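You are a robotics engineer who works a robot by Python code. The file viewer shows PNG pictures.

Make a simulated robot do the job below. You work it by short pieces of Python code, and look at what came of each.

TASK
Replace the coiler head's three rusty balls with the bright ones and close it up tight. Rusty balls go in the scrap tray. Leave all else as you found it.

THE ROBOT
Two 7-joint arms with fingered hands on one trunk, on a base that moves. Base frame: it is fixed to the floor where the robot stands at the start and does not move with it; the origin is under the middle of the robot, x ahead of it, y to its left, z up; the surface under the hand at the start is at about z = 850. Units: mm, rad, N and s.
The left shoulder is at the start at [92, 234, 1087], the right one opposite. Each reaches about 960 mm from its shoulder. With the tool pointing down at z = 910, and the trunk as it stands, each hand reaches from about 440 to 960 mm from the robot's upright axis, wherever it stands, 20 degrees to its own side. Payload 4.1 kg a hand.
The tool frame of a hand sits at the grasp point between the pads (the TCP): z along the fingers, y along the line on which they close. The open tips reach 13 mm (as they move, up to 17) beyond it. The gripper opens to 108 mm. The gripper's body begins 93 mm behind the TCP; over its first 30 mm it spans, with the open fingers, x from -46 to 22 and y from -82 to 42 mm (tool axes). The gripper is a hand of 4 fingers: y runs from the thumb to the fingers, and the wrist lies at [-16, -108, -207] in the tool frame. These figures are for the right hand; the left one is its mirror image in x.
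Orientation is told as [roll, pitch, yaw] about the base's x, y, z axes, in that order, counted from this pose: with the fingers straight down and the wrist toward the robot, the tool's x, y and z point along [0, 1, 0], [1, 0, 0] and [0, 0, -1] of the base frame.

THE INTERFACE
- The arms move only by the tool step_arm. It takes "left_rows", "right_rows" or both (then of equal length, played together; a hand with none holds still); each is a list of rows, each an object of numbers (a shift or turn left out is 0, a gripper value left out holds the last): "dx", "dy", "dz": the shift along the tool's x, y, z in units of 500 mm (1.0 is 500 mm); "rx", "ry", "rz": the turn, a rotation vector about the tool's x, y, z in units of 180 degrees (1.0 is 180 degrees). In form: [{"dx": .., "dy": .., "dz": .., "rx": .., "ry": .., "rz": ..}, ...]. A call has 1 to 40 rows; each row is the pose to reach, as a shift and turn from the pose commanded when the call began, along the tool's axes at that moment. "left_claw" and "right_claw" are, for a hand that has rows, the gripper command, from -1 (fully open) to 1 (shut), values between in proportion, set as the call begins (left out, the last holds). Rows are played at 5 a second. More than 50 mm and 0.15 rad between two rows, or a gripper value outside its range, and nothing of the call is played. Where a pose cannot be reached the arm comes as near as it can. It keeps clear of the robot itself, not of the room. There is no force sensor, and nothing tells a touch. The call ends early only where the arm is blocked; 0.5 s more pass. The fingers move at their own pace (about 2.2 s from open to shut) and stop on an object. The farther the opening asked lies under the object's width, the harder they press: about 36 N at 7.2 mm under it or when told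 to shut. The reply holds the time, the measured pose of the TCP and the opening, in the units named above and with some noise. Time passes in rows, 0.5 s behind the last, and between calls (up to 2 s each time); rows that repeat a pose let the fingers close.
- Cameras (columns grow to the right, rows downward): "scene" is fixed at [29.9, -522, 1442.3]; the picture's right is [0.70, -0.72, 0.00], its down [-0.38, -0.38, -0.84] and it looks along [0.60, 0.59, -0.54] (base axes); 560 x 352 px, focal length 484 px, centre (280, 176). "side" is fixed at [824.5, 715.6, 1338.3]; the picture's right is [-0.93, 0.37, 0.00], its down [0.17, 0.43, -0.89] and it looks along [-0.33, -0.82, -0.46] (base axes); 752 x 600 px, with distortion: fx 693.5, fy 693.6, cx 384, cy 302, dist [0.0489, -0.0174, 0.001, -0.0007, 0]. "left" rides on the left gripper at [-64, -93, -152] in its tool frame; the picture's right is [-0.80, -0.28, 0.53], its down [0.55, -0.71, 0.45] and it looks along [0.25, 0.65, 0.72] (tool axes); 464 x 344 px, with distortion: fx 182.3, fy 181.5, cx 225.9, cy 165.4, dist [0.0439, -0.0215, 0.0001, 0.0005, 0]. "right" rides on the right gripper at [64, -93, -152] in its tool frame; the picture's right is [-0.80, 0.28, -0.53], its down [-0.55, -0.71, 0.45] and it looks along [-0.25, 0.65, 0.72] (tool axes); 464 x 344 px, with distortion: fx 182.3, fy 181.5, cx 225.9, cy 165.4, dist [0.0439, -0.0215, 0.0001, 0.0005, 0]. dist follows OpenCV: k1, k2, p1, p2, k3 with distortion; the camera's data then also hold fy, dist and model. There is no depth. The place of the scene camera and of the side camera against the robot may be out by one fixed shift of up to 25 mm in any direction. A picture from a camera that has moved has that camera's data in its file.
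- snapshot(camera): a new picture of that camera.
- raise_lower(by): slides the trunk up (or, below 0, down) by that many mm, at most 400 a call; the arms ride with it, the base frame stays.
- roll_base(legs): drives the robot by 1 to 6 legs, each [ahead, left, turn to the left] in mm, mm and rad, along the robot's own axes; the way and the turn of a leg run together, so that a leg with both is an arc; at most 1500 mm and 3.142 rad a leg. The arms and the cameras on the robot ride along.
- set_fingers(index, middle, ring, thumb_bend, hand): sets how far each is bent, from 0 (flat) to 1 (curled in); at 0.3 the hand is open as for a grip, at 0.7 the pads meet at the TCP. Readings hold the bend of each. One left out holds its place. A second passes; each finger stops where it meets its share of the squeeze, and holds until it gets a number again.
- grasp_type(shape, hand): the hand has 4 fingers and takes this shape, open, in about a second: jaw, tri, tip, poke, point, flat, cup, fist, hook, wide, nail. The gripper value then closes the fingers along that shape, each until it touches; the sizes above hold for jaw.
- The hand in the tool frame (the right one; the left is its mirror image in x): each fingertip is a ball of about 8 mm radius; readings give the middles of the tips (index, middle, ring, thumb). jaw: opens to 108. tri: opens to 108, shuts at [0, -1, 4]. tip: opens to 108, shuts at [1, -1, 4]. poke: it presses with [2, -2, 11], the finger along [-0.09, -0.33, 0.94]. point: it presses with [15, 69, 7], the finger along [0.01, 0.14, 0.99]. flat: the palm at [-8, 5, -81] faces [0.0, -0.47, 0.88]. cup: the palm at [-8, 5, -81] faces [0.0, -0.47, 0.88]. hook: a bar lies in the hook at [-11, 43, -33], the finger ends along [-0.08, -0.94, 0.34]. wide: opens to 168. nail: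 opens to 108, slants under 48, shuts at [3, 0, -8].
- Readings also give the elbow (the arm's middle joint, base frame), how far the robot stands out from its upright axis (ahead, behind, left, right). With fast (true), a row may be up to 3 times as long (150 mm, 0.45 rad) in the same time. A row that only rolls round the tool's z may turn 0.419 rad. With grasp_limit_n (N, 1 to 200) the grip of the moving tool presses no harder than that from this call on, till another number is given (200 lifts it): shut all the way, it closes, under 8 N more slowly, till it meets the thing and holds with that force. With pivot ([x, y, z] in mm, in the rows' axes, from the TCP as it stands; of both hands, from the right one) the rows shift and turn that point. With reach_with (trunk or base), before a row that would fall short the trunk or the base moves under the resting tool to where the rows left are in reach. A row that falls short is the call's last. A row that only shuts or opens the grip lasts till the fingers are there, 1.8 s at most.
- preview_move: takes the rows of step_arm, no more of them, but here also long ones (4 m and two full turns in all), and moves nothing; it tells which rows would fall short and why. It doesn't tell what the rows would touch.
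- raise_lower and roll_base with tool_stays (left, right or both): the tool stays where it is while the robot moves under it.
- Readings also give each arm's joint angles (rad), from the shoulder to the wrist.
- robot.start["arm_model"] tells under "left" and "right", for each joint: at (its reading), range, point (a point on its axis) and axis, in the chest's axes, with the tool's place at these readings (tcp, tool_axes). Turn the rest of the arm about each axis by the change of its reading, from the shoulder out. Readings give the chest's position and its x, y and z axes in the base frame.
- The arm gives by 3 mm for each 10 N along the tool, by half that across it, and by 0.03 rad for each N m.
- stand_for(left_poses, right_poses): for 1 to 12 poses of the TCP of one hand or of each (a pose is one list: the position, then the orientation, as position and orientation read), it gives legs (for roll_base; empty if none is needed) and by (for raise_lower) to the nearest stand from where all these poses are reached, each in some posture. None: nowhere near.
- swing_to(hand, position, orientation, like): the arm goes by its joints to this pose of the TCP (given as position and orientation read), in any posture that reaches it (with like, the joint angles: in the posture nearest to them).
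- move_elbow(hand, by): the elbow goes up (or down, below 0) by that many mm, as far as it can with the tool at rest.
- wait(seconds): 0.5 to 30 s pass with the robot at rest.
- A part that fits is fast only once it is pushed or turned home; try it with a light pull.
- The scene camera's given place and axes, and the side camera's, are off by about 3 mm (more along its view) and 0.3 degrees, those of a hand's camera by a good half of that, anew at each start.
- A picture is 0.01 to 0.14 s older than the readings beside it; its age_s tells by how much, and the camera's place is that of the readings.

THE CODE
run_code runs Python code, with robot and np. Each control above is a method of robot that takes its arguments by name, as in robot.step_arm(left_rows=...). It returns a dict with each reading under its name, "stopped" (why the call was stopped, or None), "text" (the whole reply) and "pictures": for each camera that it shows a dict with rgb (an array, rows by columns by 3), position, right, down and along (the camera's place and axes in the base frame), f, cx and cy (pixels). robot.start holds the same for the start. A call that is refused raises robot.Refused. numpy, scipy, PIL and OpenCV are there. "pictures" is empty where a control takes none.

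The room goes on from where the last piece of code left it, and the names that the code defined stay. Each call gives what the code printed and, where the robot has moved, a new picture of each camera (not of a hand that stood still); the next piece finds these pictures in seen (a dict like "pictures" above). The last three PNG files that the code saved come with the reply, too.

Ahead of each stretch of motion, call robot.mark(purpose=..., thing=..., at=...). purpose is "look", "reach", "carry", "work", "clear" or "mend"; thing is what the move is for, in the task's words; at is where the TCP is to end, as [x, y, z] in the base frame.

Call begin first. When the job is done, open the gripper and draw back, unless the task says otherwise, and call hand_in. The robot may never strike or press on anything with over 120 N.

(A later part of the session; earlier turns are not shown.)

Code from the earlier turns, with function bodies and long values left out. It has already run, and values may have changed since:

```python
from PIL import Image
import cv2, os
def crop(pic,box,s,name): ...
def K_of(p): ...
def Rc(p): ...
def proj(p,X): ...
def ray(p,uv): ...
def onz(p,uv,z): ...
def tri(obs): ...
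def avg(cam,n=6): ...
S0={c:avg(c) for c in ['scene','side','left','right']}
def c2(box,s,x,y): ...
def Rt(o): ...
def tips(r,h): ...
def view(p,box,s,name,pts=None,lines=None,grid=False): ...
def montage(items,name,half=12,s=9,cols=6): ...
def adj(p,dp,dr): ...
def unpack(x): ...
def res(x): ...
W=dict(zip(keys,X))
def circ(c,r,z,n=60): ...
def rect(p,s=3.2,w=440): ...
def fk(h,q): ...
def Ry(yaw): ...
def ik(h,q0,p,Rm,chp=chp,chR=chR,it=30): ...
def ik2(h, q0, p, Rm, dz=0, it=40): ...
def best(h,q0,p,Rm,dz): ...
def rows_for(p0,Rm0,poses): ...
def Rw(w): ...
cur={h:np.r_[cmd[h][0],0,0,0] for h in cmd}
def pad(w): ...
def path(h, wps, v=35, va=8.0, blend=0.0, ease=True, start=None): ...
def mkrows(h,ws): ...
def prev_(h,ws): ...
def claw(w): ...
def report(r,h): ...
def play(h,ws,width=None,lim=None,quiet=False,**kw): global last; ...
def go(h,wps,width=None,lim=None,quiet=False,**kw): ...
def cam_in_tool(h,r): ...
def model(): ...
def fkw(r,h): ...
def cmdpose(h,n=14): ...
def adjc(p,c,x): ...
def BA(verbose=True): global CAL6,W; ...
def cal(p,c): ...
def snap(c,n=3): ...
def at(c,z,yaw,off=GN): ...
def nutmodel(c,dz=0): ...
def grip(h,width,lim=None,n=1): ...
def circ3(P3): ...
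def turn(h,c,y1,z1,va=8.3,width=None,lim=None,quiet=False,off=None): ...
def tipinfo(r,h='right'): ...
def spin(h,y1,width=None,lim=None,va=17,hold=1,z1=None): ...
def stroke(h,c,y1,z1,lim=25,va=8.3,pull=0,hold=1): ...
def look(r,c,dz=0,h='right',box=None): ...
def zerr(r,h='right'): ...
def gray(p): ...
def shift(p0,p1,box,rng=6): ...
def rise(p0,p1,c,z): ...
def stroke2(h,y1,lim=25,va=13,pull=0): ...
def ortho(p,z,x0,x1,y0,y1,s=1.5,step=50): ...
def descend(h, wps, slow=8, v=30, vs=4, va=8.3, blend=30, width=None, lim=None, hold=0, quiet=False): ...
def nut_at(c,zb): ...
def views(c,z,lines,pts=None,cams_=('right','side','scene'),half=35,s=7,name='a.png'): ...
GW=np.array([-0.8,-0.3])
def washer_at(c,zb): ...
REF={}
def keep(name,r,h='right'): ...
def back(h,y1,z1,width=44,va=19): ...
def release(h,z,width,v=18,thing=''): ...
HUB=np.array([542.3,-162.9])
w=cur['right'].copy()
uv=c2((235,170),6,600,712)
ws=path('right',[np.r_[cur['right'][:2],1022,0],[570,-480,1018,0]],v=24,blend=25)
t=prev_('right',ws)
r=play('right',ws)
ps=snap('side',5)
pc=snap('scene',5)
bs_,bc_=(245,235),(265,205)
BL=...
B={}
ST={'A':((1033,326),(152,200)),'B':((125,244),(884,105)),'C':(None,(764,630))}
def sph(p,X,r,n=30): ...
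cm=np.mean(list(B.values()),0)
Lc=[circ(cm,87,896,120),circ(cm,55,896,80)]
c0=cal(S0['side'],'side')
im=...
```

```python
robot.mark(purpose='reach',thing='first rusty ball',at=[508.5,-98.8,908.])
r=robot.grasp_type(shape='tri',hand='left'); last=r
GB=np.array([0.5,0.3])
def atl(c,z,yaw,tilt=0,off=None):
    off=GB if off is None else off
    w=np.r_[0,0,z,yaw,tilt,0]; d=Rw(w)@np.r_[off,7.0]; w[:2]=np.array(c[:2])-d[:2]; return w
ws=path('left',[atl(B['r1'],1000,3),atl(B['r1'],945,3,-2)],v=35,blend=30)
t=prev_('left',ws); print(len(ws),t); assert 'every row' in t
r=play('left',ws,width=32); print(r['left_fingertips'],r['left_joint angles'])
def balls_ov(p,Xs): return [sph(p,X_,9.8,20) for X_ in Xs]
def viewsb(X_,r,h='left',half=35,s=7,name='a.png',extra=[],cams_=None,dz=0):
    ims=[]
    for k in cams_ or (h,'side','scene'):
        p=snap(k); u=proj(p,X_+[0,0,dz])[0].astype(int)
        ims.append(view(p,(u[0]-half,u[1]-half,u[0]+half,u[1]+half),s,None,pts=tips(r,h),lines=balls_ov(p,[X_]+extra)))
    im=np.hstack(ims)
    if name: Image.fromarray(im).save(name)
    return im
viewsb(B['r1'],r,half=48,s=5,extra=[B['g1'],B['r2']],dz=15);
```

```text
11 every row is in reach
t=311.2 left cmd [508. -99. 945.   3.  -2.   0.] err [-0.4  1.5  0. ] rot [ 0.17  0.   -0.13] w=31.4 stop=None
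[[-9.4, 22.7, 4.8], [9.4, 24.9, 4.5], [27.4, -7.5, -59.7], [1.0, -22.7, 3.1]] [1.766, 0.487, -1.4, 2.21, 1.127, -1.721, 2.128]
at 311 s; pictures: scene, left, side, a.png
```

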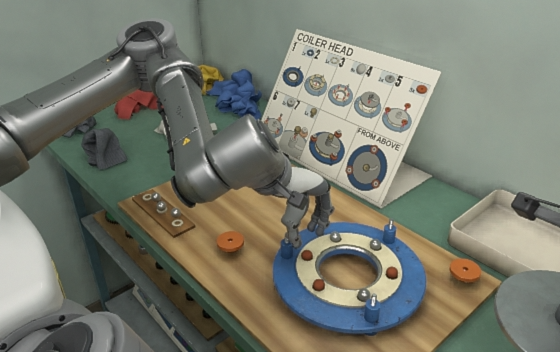

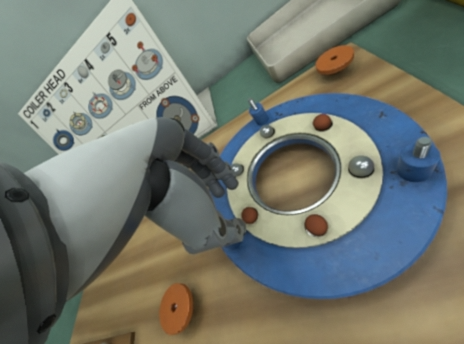

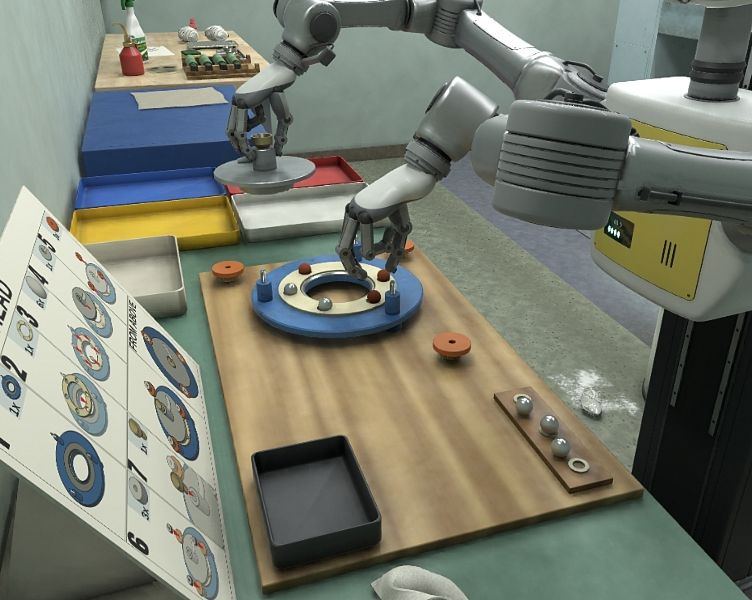

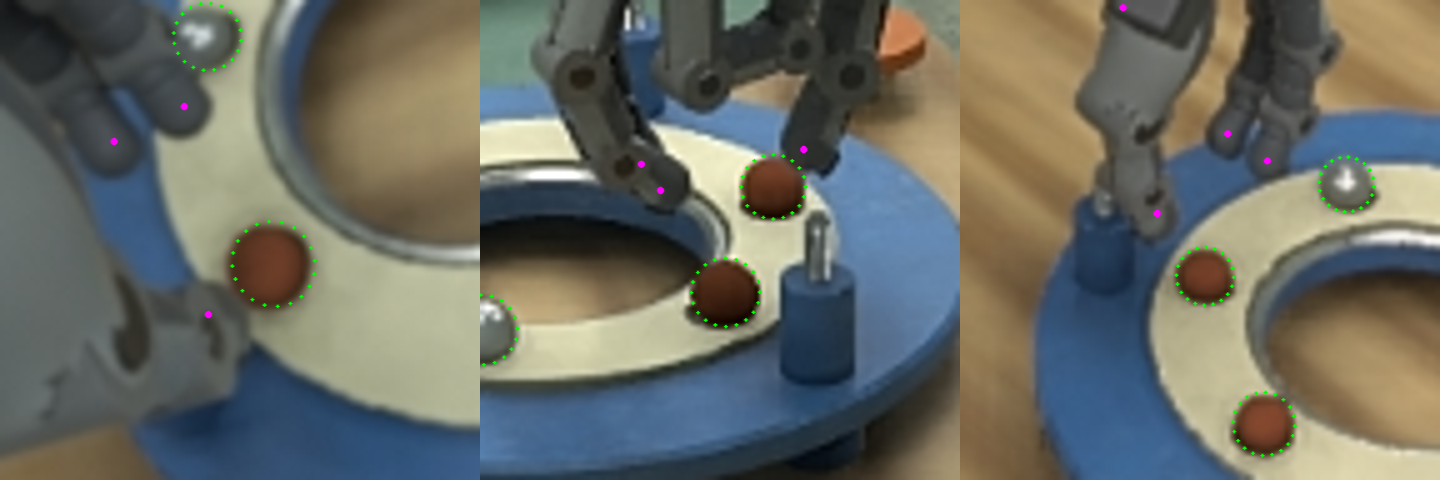

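```python
r=go('left',[atl(B['r1'],907.8,3,-2)],v=12)
a1=viewsb(B['r1'],r,half=30,s=8,name=None,dz=3)
r=grip('left',0,lim=7); tipinfo(r,'left')
a2=viewsb(B['r1'],r,half=30,s=8,name=None,dz=3)
Image.fromarray(np.vstack([a1,a2])).save('a.png')
```

```text
t=312.7 left cmd [508.   -99.37 907.8    3.    -2.     0.  ] err [-0.2   0.77 -0.2 ] rot [ 0.17  0.   -0.13] w=31.4 stop=None
t=314.4 left cmd [508.   -99.37 907.8    3.    -2.     0.  ] err [-0.    0.87  0.3 ] rot [ 0.17  0.   -0.13] w=9.0 stop=None
   tips [[-10.5, 8.7, 3.9], [9.9, 12.6, 3.8], [-0.7, -14.8, 3.3]] axis tool [1.73 0.01] world (array([508.05, -96.75]), np.float64(15.008043559286428))
at 314 s; pictures: scene, left, side, a.png
```

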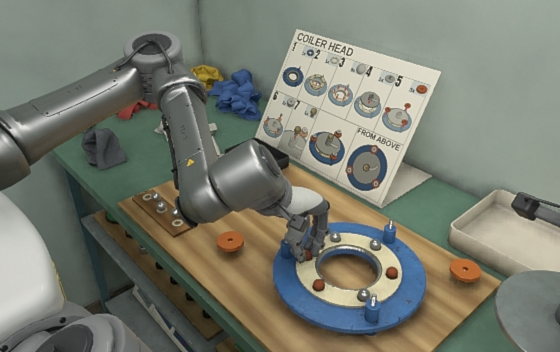

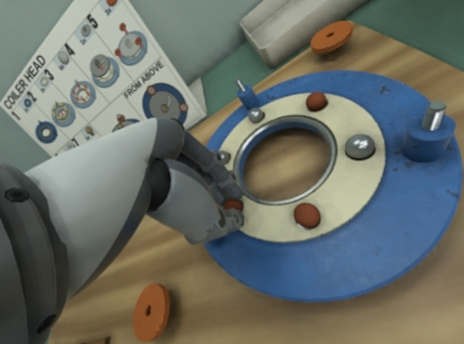

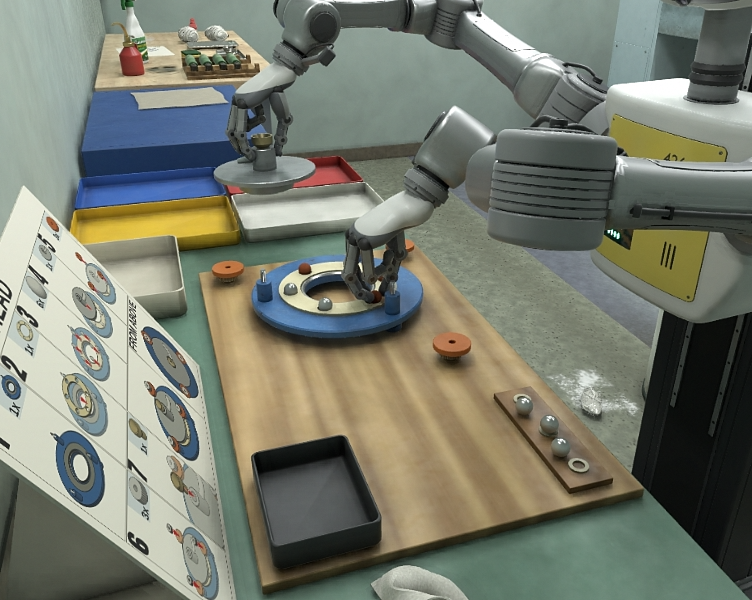

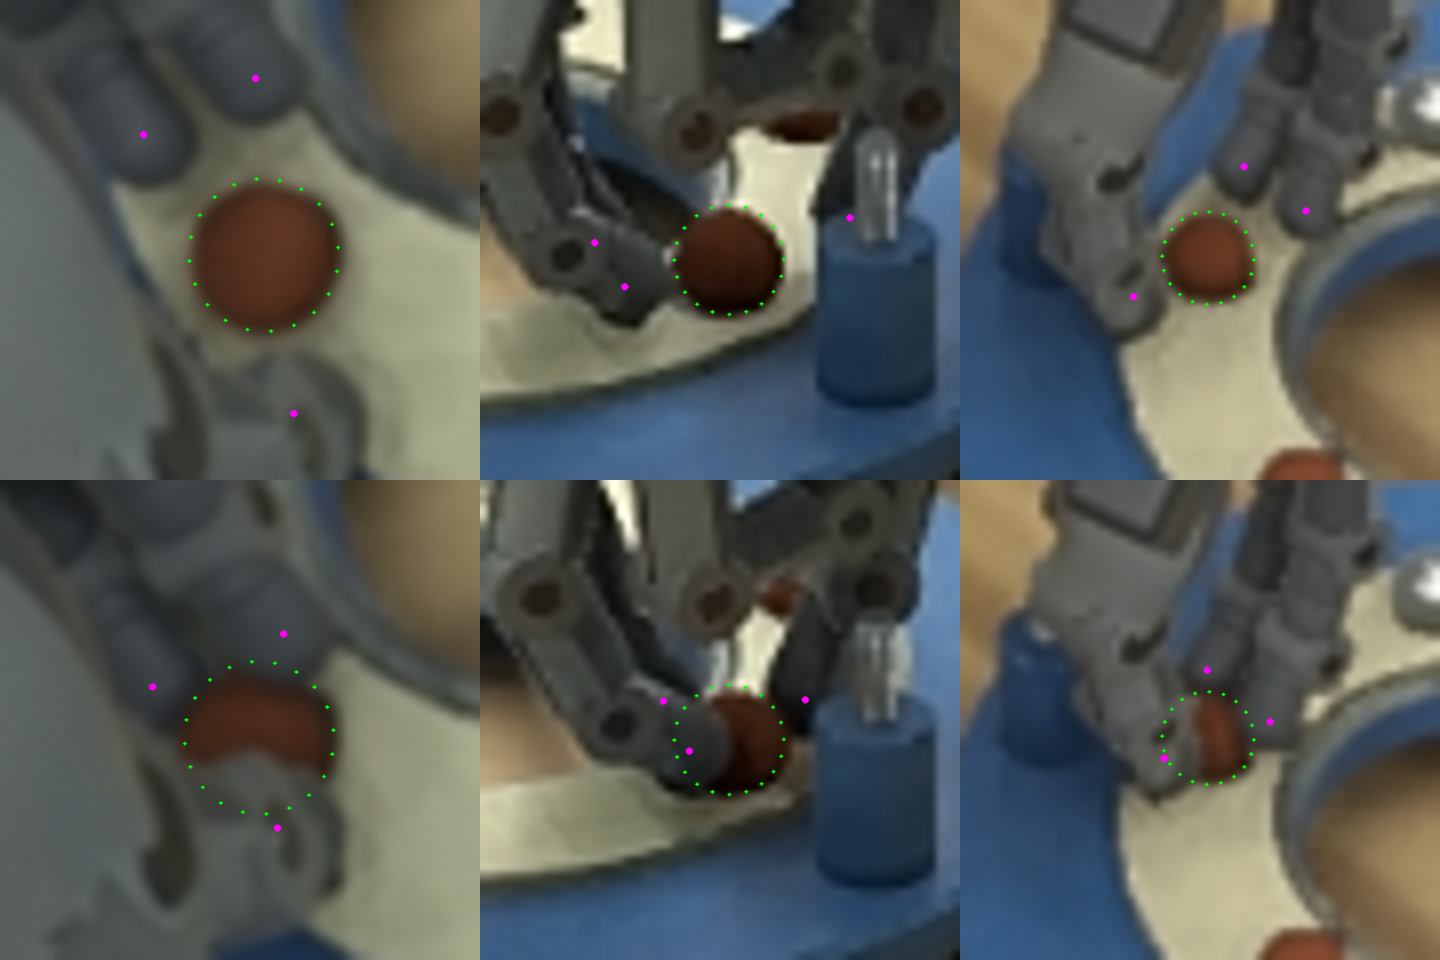

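```python
SCR=[np.array([692.,205.]),np.array([692.,232.]),np.array([692.,258.])]
robot.mark(purpose='carry',thing='first rusty ball',at=[692.,205.,884.])
w=cur['left'].copy(); w[2]+=32
r=go('left',[w],v=9); tipinfo(r,'left')
viewsb(B['r1']+[0,0,32],r,half=45,s=5.5,dz=-12);
ps=snap('side')
# tray corners: rim and foot
c_=lambda x,y:c2((230,370),3.5,x,y)
for nm,uv,uv2 in(('near-right',c_(398,228),c2((100,120),6,950,297)),('far-right',c_(78,297),c2((100,120),6,1133,213)),('near-left',c_(527,520),c2((100,120),6,752,180))):
    print(nm,tri([(ps,uv),(cal(S0['scene'],'scene'),uv2)]))
```

```text
t=316.1 left cmd [508.   -99.37 939.8    3.    -2.     0.  ] err [ 0.7   0.37 -0.6 ] rot [ 0.17  0.   -0.13] w=0.0 stop=None
   tips [[-9.5, 2.6, 3.7], [9.7, 2.3, 2.9], [-0.8, -5.8, 3.3]] axis tool [0.12 3.86] world (array([512.67, -98.67]), np.float64(9.70391573326197))
near-right (array([648.66, 172.95, 892.89]), array([0.8, 0.8]))
far-right (array([742.83, 167.81, 892.13]), array([0.2, 0.2]))
near-left (array([655.86, 295.54, 892.02]), array([0.8, 0.8]))
at 316 s; pictures: scene, left, side, a.png
```

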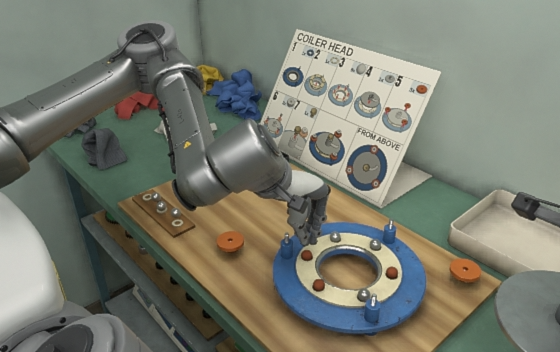

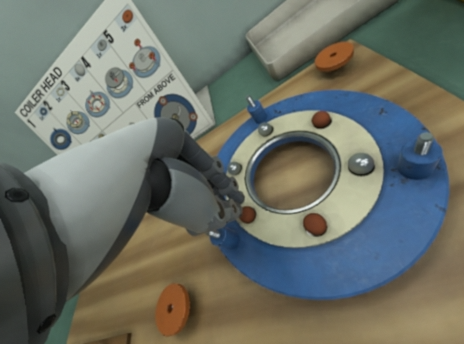

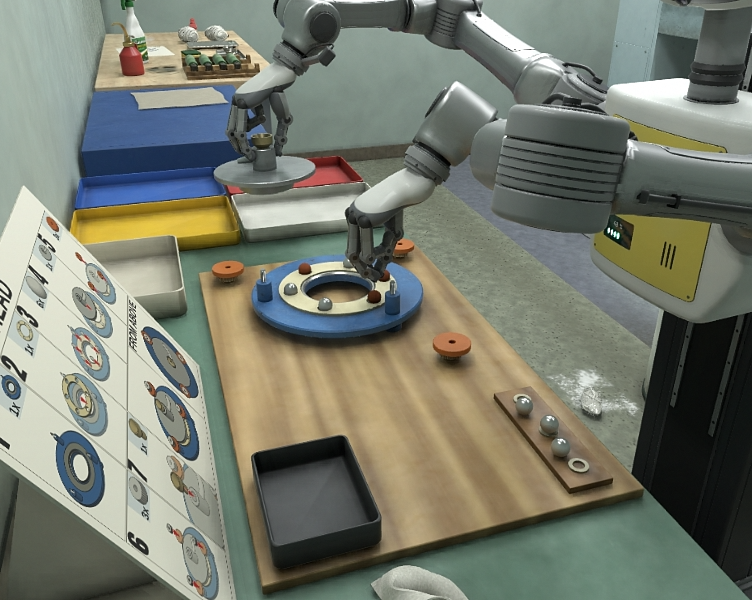

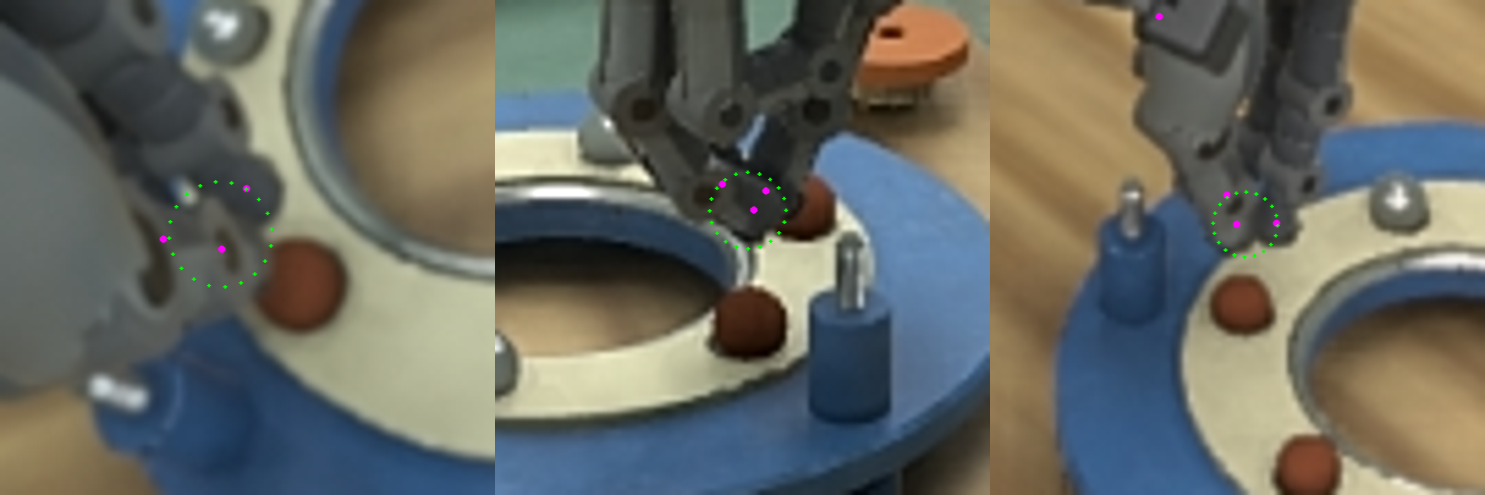

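```python
pn=snap('right',4)
for nm in('pl_grip','pl_up','pl_aside'):
    print(nm,shift(REF[nm]['hand'],pn,(190,180,228,228),4))
ps=snap('side',6)
print(shift(REF['pl_aside']['side'],ps,(215,150,270,195),4))
view(ps,(335,225,405,300),16,'a.png',pts=tips(r,'left'));
view(REF['wC_down']['side'],(365,215,440,265),16,'b.png',pts=tips(REF['wC_down']['r'],'right'));
```

```text
pl_grip (array([-1.38, -0.75]), 0.8973786234855652)
pl_up (array([-1.  , -0.62]), 0.905605673789978)
pl_aside (array([0.25, 0.25]), 0.9889866709709167)
(array([-0.25, -0.12]), 0.9264481663703918)
at 316 s; pictures: a.png, b.png
```

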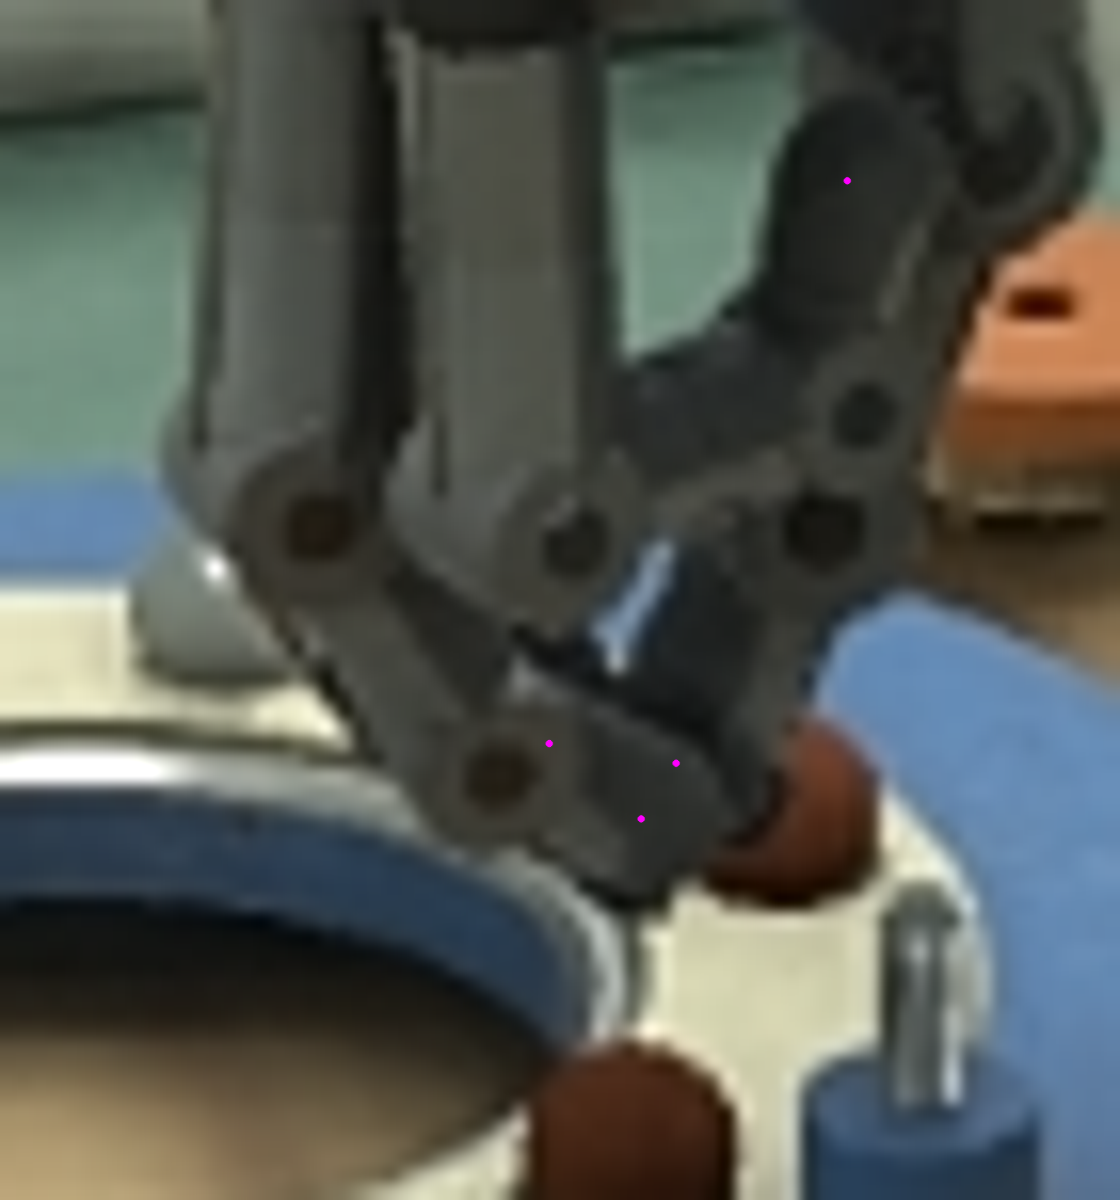

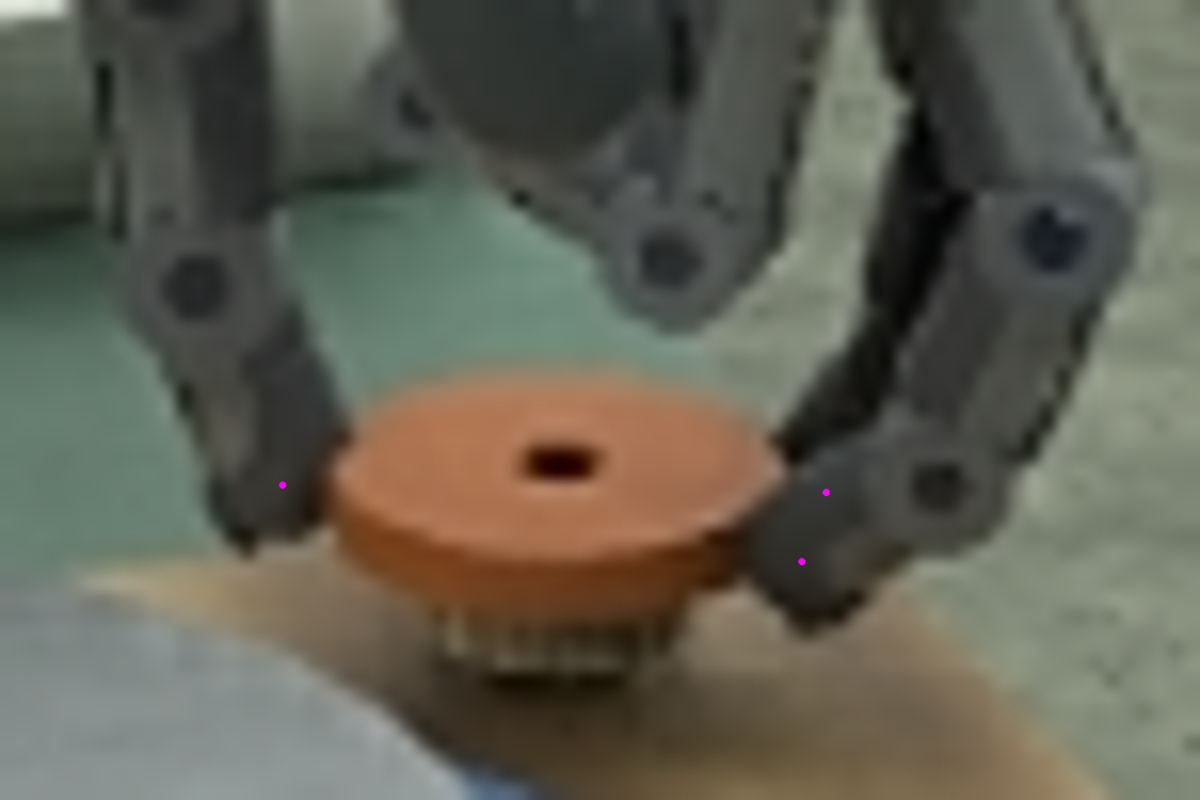

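```python
def rusty_mask(p):
    im=p['rgb'].astype(float); return np.clip(((im[...,0]-im[...,1]*1.25)/(im[...,0]+8)-0.02)/0.1,0,1)
def fitball(p,X_,r=9.8,rng=2.5):
    # edge fit of a circle round the predicted ball
    im=p['rgb'].astype(np.float32); best_=None
    ring=proj(p,sph(p,X_,r,48)); c=proj(p,X_)[0]; n=(ring-c); n/=np.linalg.norm(n,axis=1)[:,None]
    smp=lambda q:cv2.remap(im,q[:,0].astype(np.float32)[None],q[:,1].astype(np.float32)[None],cv2.INTER_CUBIC)[0]
    for dx in np.arange(-rng,rng+.01,.125):
        for dy in np.arange(-rng,rng+.01,.125):
            q=ring+[dx,dy]; g=np.linalg.norm(smp(q+.7*n)-smp(q-.7*n),axis=1); sc=np.sqrt(g).mean()
            if best_ is None or sc>best_[0]: best_=(sc,dx,dy)
    return c+best_[1:],best_[0]
def findball(X_,cams_=('side','scene'),z=None):
    o=[]
    for k in cams_:
        p=snap(k); uv,sc=fitball(p,X_); o.append((p,uv))
    if z is not None: return [onz(p,uv,z) for p,uv in o]
    return tri(o)
print(findball(B['r1']), findball(B['r1'],('left','side','scene'),899.6))
print(findball(B['r2'],('left','scene'),899.6),B['r2'])
print(findball(B['r3'],('left','scene'),899.6),B['r3'])
```

```text
(array([508.22, -98.63, 898.73]), array([0.2, 0.2])) [array([507.69, -99.22, 899.6 ]), array([508.72, -96.85, 899.6 ]), array([507.68, -99.31, 899.6 ])]
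[array([ 468.99, -158.83,  899.6 ]), array([ 468.39, -159.74,  899.6 ])] [ 469.67 -158.9   899.73]
[array([ 572.23, -225.8 ,  899.6 ]), array([ 572.59, -227.32,  899.6 ])] [ 574.2  -226.49  899.61]
at 316 s; pictures: none, as the robot has not moved
```

```python
B['r1']=np.array([508.2,-98.7,899.3]); GB=np.array([0.0,0.0])
robot.mark(purpose='mend',thing='first rusty ball (slipped, grip lower)',at=[508.,-99.,905.])
r=go('left',[atl(B['r1'],904.8,3,-2)],v=9,width=29)
a1=viewsb(B['r1'],r,half=26,s=9,name=None,dz=3); print(r['left_fingertips'])
r=grip('left',0,lim=5); tipinfo(r,'left')
a2=viewsb(B['r1'],r,half=26,s=9,name=None,dz=3)
Image.fromarray(np.vstack([a1,a2])).save('a.png')
```

```text
t=317.8 left cmd [507.96 -98.71 904.8    3.    -2.     0.  ] err [-0.36 -0.49  1.7 ] rot [ 0.05  0.05 -0.19] w=26.7 stop=None
[[-8.8, 22.2, 5.3], [8.9, 21.7, 4.6], [27.1, -6.7, -60.0], [0.9, -22.5, 3.3]]
t=319.5 left cmd [507.96 -98.71 904.8    3.    -2.     0.  ] err [ 0.04 -0.89  1.7 ] rot [ 0.06 -0.   -0.08] w=7.1 stop=None
   tips [[-9.8, 9.2, 5.3], [8.2, 13.4, 4.0], [0.3, -16.1, 4.4]] axis tool [ 2.01 -0.75] world (array([507.31, -97.65]), np.float64(15.43410888802609))
at 320 s; pictures: scene, left, side, a.png
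```

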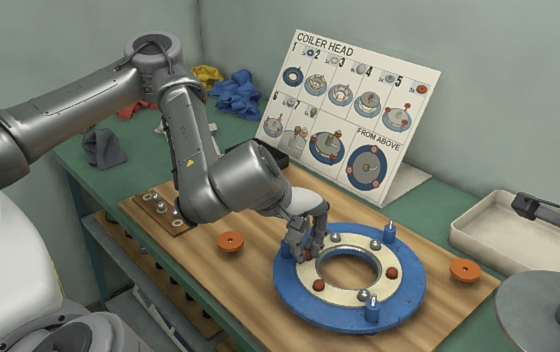

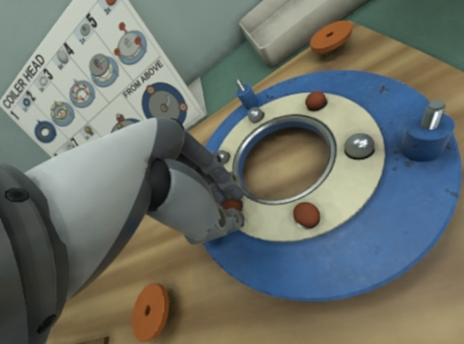

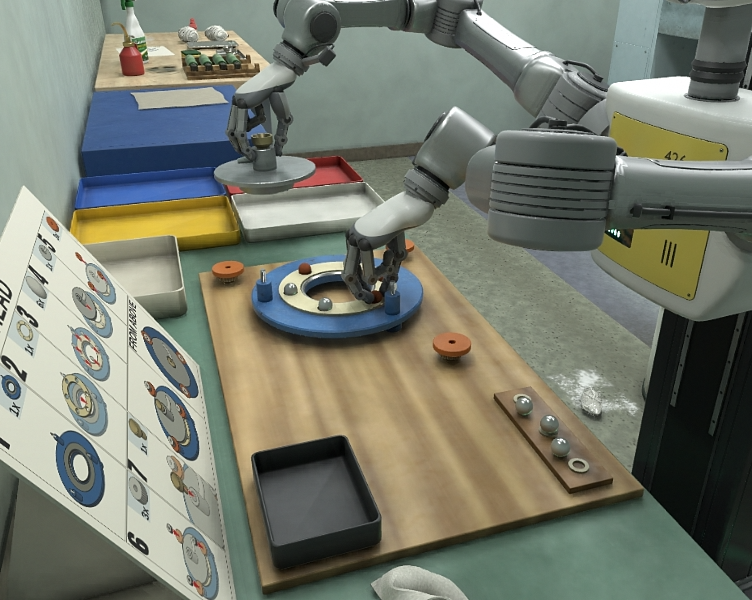

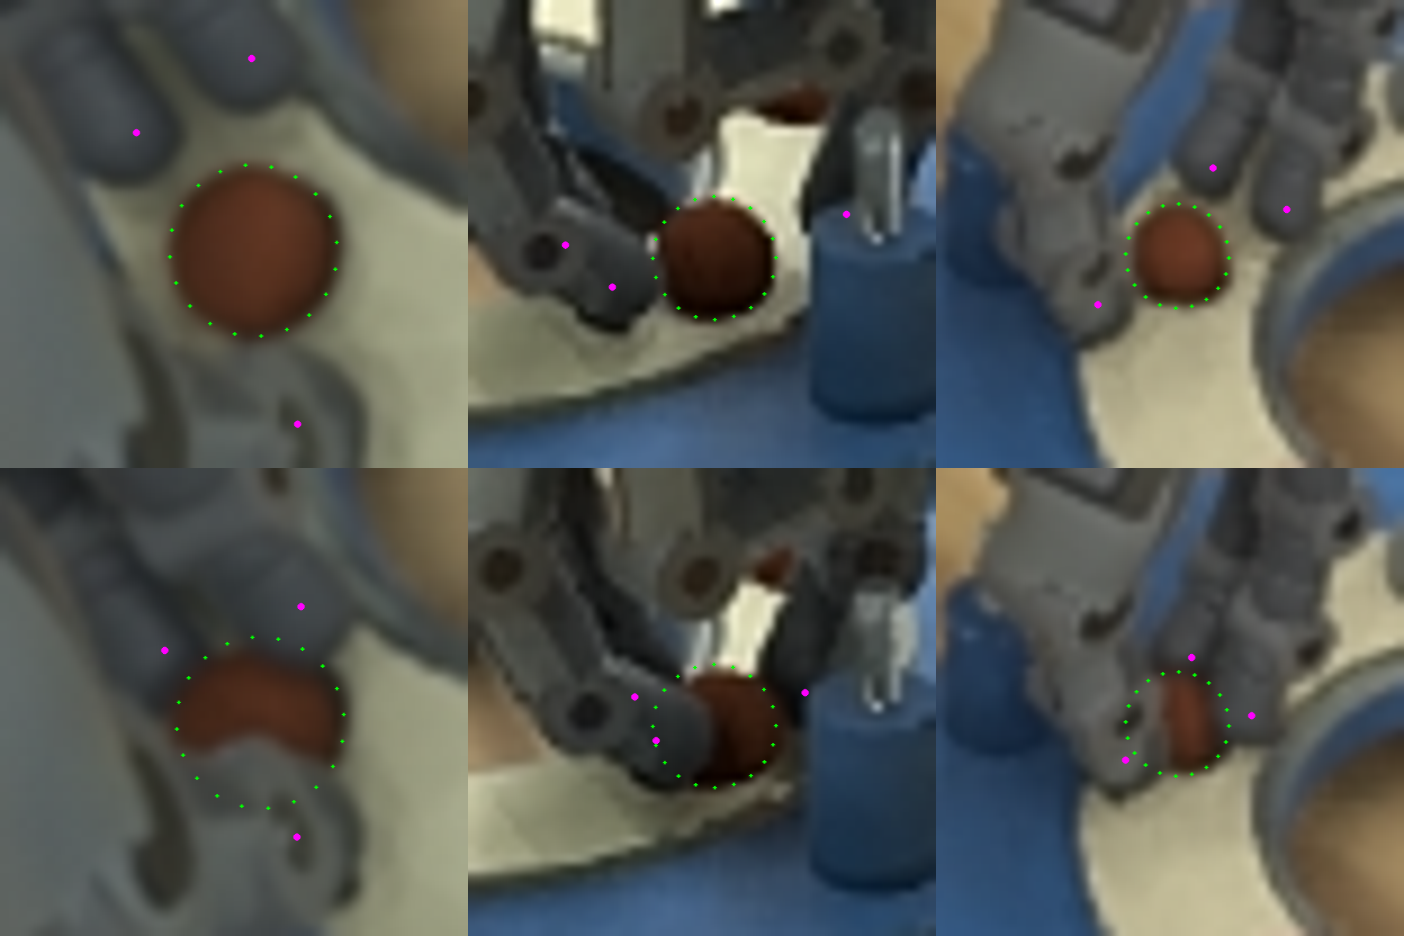

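```python
robot.mark(purpose='carry',thing='first rusty ball',at=[692.,205.,884.])
w=cur['left'].copy(); w[2]+=16
r=go('left',[w],v=7); tipinfo(r,'left')
viewsb(B['r1']+[0,0,14.3],r,half=28,s=8.5,dz=-3);
```

```text
t=320.8 left cmd [507.96 -98.71 920.8    3.    -2.     0.  ] err [ 1.14  0.41 -0.4 ] rot [ 0.23  0.01 -0.13] w=6.2 stop=None
   tips [[-9.6, 7.8, 5.6], [9.8, 12.4, 5.3], [-0.2, -14.3, 4.4]] axis tool [ 2.52 -0.1 ] world (array([509.05, -95.77]), np.float64(14.469882050154697))
at 321 s; pictures: scene, left, side, a.png
```

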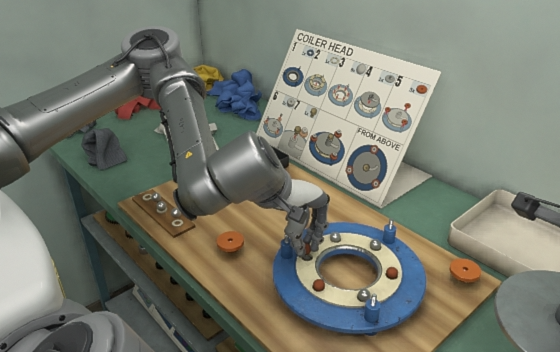

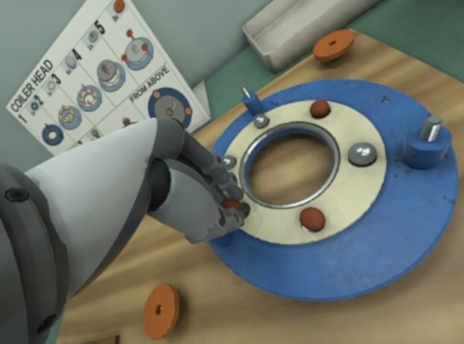

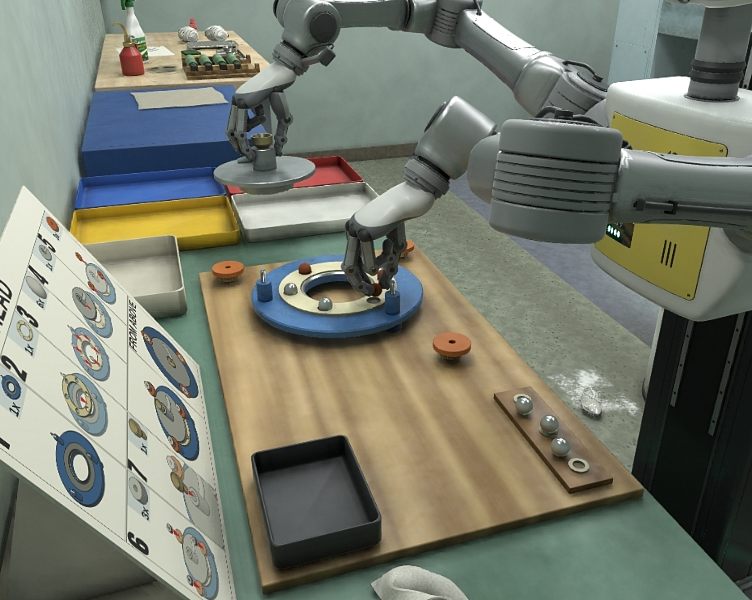

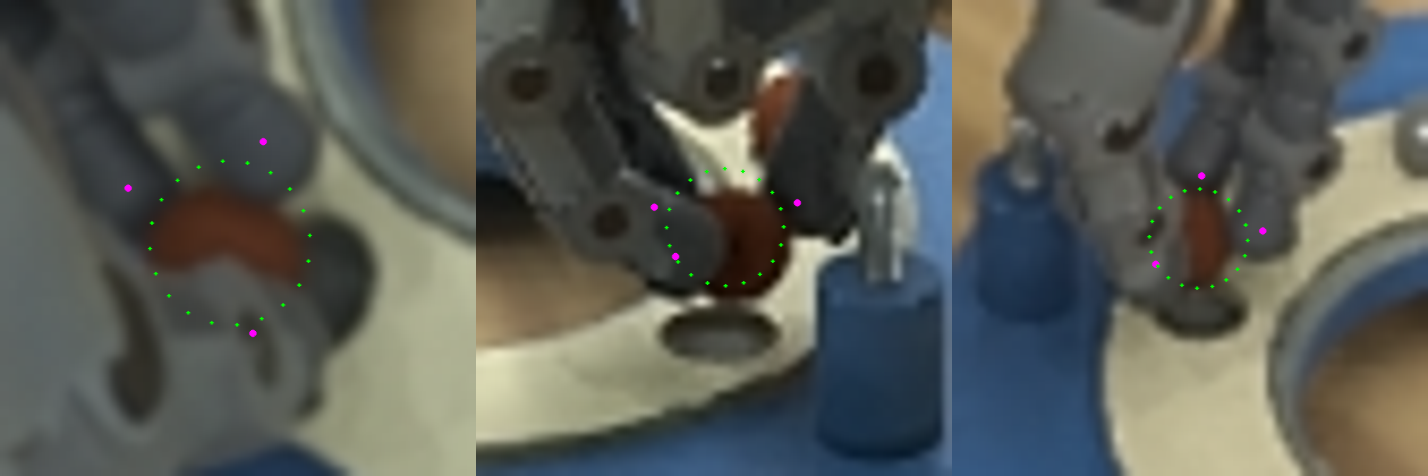

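```python
p0=snap('left'); s0=snap('side')
r=robot.wait(seconds=1.0); report(r,'left'); tipinfo(r,'left')
p1=snap('left'); s1=snap('side')
print(shift(p0,p1,(224,198,243,210),4),shift(s0,s1,(372,283,382,295),4))
viewsb(B['r1']+[0,0,14.3],r,half=28,s=8.5,dz=-3);
```

```text
t=321.8 left cmd [507.96 -98.71 920.8    3.    -2.     0.  ] err [ 1.04  0.41 -0.5 ] rot [ 0.23  0.01 -0.13] w=0.0 stop=None
   tips [[-8.5, 4.1, 4.0], [9.4, 5.7, 3.7], [-0.5, -8.8, 3.1]] axis tool [0.8  0.94] world (array([510.02, -97.43]), np.float64(9.830473471186963))
(array([ 4.  , -1.62]), 0.5650925040245056) (array([-2.88, -2.88]), 0.7486426830291748)
at 322 s; pictures: scene, left, side, a.png
```

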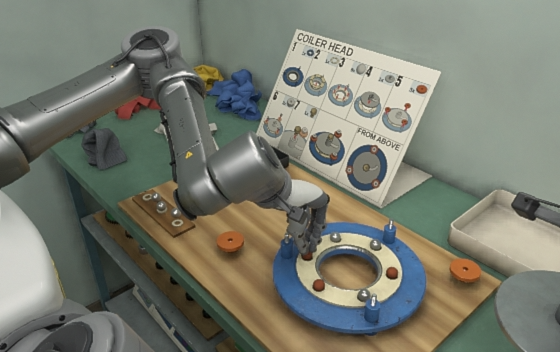

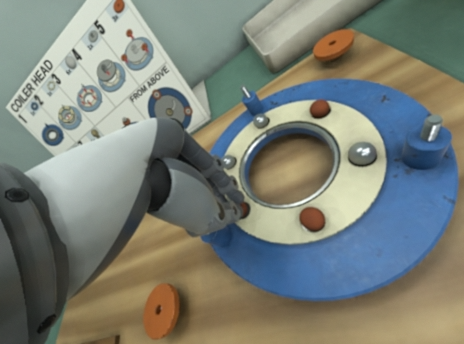

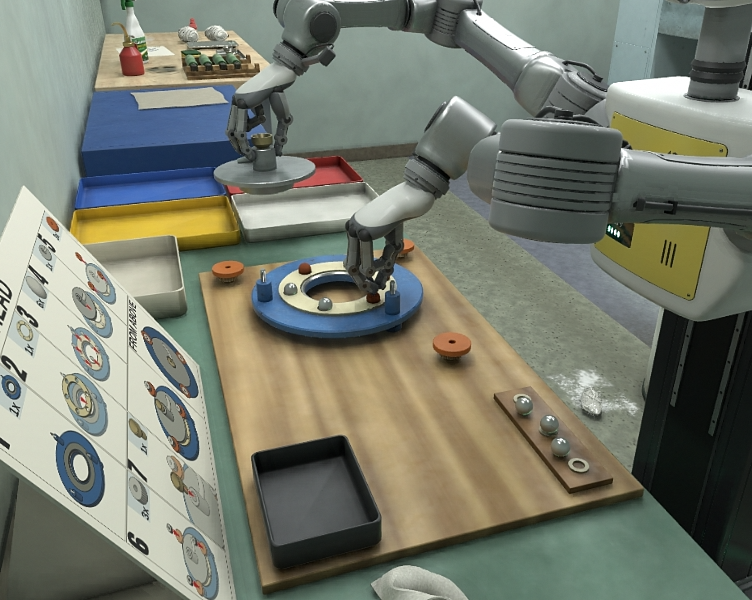

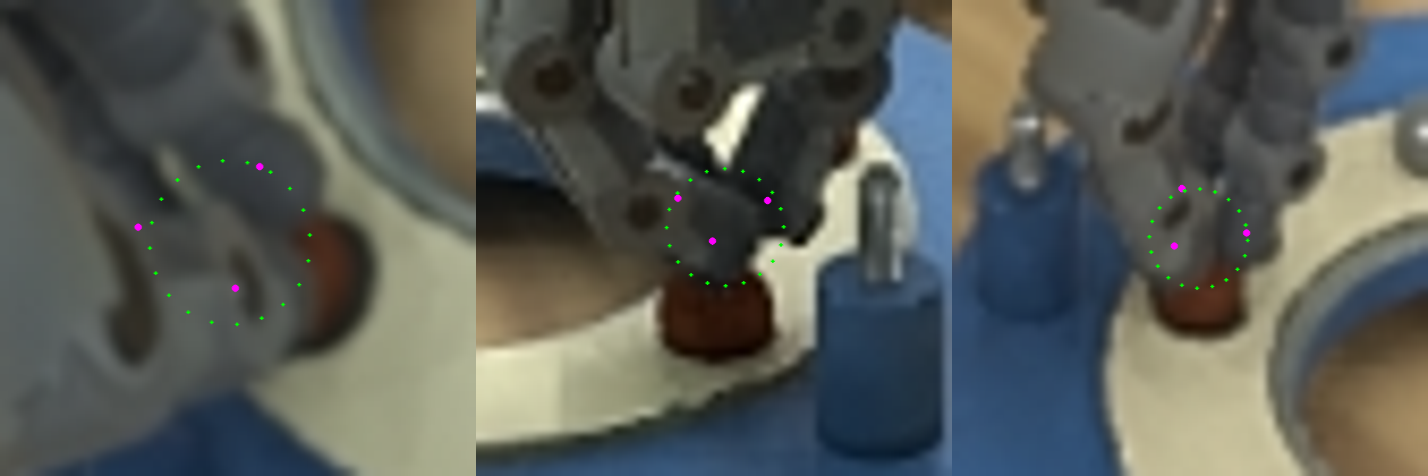

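```python
robot.mark(purpose='mend',thing='first rusty ball (slipped, change to nail pinch)',at=[508.,-99.,905.])
r=go('left',[[508,-98.7,940,3,0]],v=12,quiet=True)
r=robot.grasp_type(shape='nail',hand='left'); last=r; print(r['left_fingertips'])
r=play('left',[cur['left'].copy()]+path('left',[[508,-98.7,925,3,0]],v=6),width=30)
print(r['left_fingertips'],r['left_bend'])
ps=snap('side',6)
view(ps,(335,235,415,315),14,'a.png',pts=tips(r,'left'));
viewsb(B['r1'],r,half=36,s=6.5,dz=10,name='b.png');
print(findball(B['r1']))
```

```text
[[-3.2, 57.8, 4.0], [9.7, -6.1, -48.3], [25.8, -7.0, -62.0], [7.1, -57.1, 3.2]]
t=327.3 left cmd [508.  -98.7 925.    3.    0.    0. ] err [-0.4 -1.   1.1] rot [-0.16 -0.24 -0.14] w=30.6 stop=None
[[-0.5, 22.7, -8.8], [9.2, -3.7, -51.1], [27.2, -8.5, -59.4], [0.6, -23.6, -8.4]] [0.67, 0.93, 0.95, 0.29]
(array([510.15, -97.55, 898.32]), array([0.2, 0.2]))
at 327 s; pictures: scene, left, side, a.png, b.png
```

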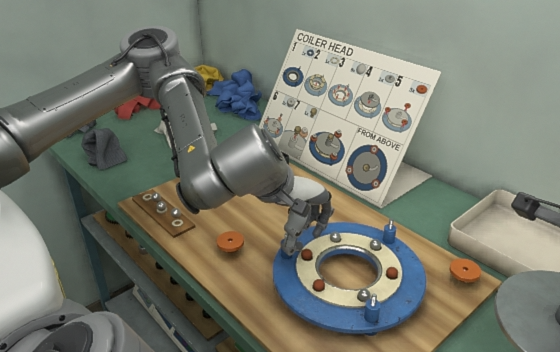

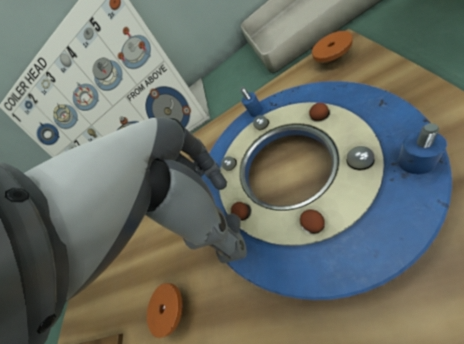

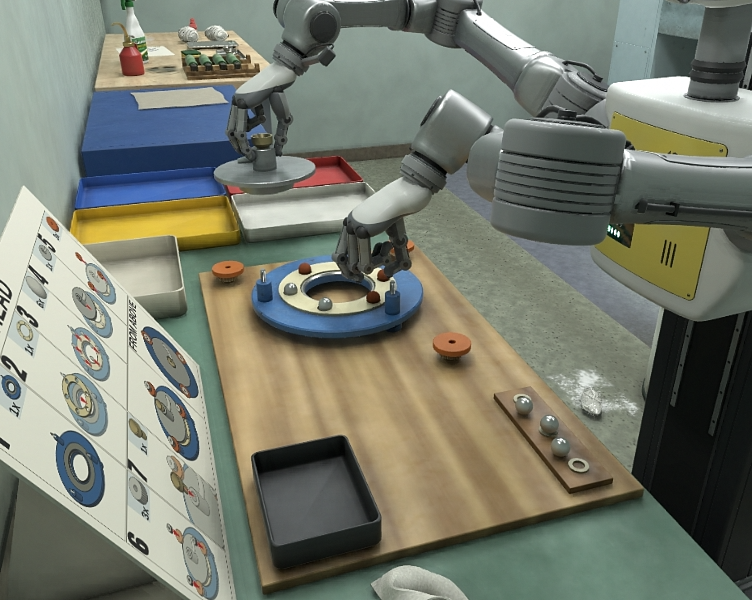

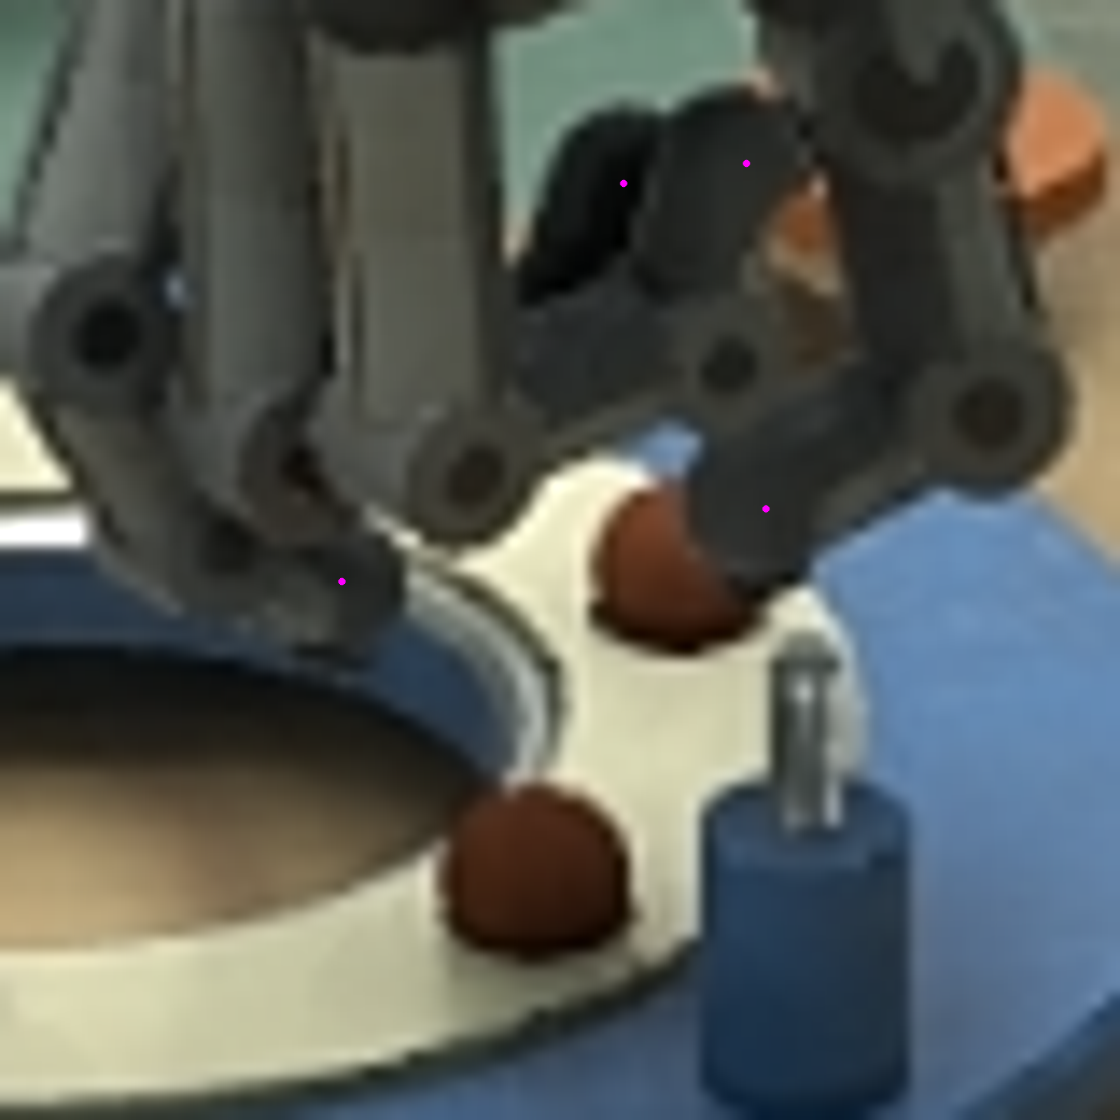

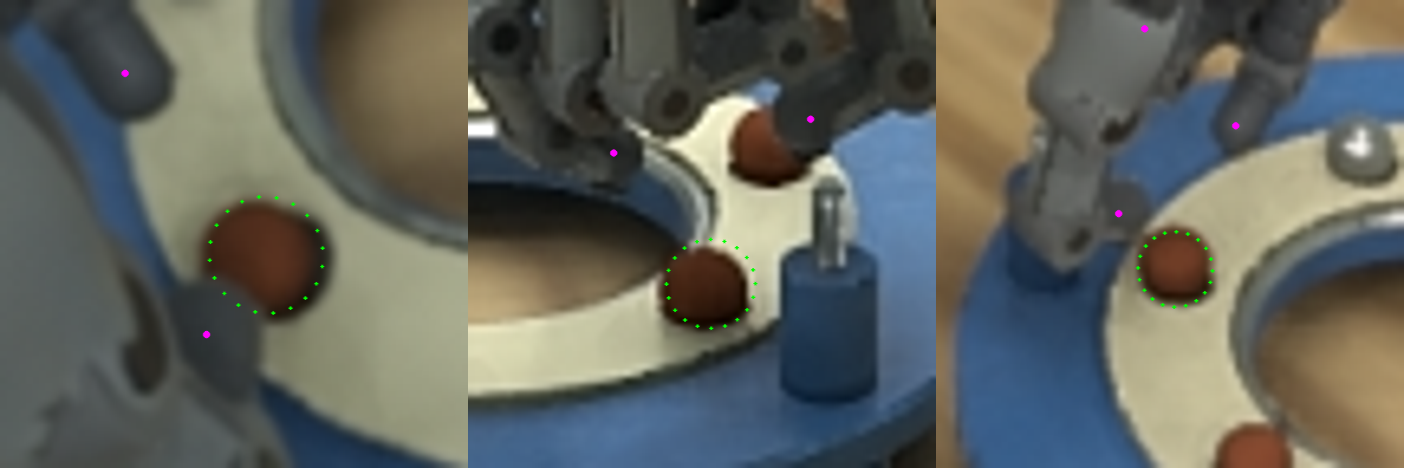

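```python
B['r1']=np.array([510.0,-97.7,899.5])
robot.mark(purpose='mend',thing='first rusty ball (grip under its equator)',at=[510.,-98.,905.])
r=go('left',[atl(B['r1'],938,3,-2)],v=12,quiet=True)
r=robot.grasp_type(shape='tri',hand='left'); last=r
r=play('left',[cur['left'].copy()]+path('left',[atl(B['r1'],905.6,3,-2)],v=9),width=29)
r=grip('left',9,lim=3); tipinfo(r,'left')
a1=viewsb(B['r1'],r,half=28,s=8.5,name=None,dz=3)
Q1=np.r_[HUB+72*np.array([np.cos(np.radians(100)),np.sin(np.radians(100))]),903.8]
b=B['r1']; mid=lambda t:b+(Q1-b)*t
ws=[atl(b,912,3,-2),atl(mid(.3),916,3,-2),atl(mid(.85),916,3,-2),atl(Q1,912,3,-2),atl(Q1,907,3,-2),atl(Q1,904.5,3,-2),atl(Q1,904,3,-2),atl(Q1,904,3,-2)]
r=play('left',ws); tipinfo(r,'left')
a2=viewsb(Q1,r,half=28,s=8.5,name=None,dz=0)
Image.fromarray(np.vstack([a1,a2])).save('a.png')
```

```text
t=332.7 left cmd [509.76 -97.71 905.6    3.    -2.     0.  ] err [0.14 0.61 0.9 ] rot [-0.12  0.16 -0.25] w=30.5 stop=None
t=333.8 left cmd [509.76 -97.71 905.6    3.    -2.     0.  ] err [0.04 0.31 0.7 ] rot [-0.12  0.16 -0.25] w=16.3 stop=None
   tips [[-8.3, 14.4, 4.0], [10.1, 14.6, 3.5], [0.2, -14.7, 3.0]] axis tool [1.04 1.34] world (array([511.19, -96.31]), np.float64(16.06369450904333))
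t=335.9 left cmd [529. -92. 904.   3.  -2.   0.] err [-2.6  0.5  9.7] rot [-0.13  0.39 -0.2 ] w=14.9 stop=None
   tips [[-8.5, 12.7, 4.2], [10.5, 13.4, 2.9], [0.1, -17.1, 3.6]] axis tool [ 1.5  -0.55] world (array([525.88, -90.06]), np.float64(16.597441461516716))
at 336 s; pictures: scene, left, side, a.png
```

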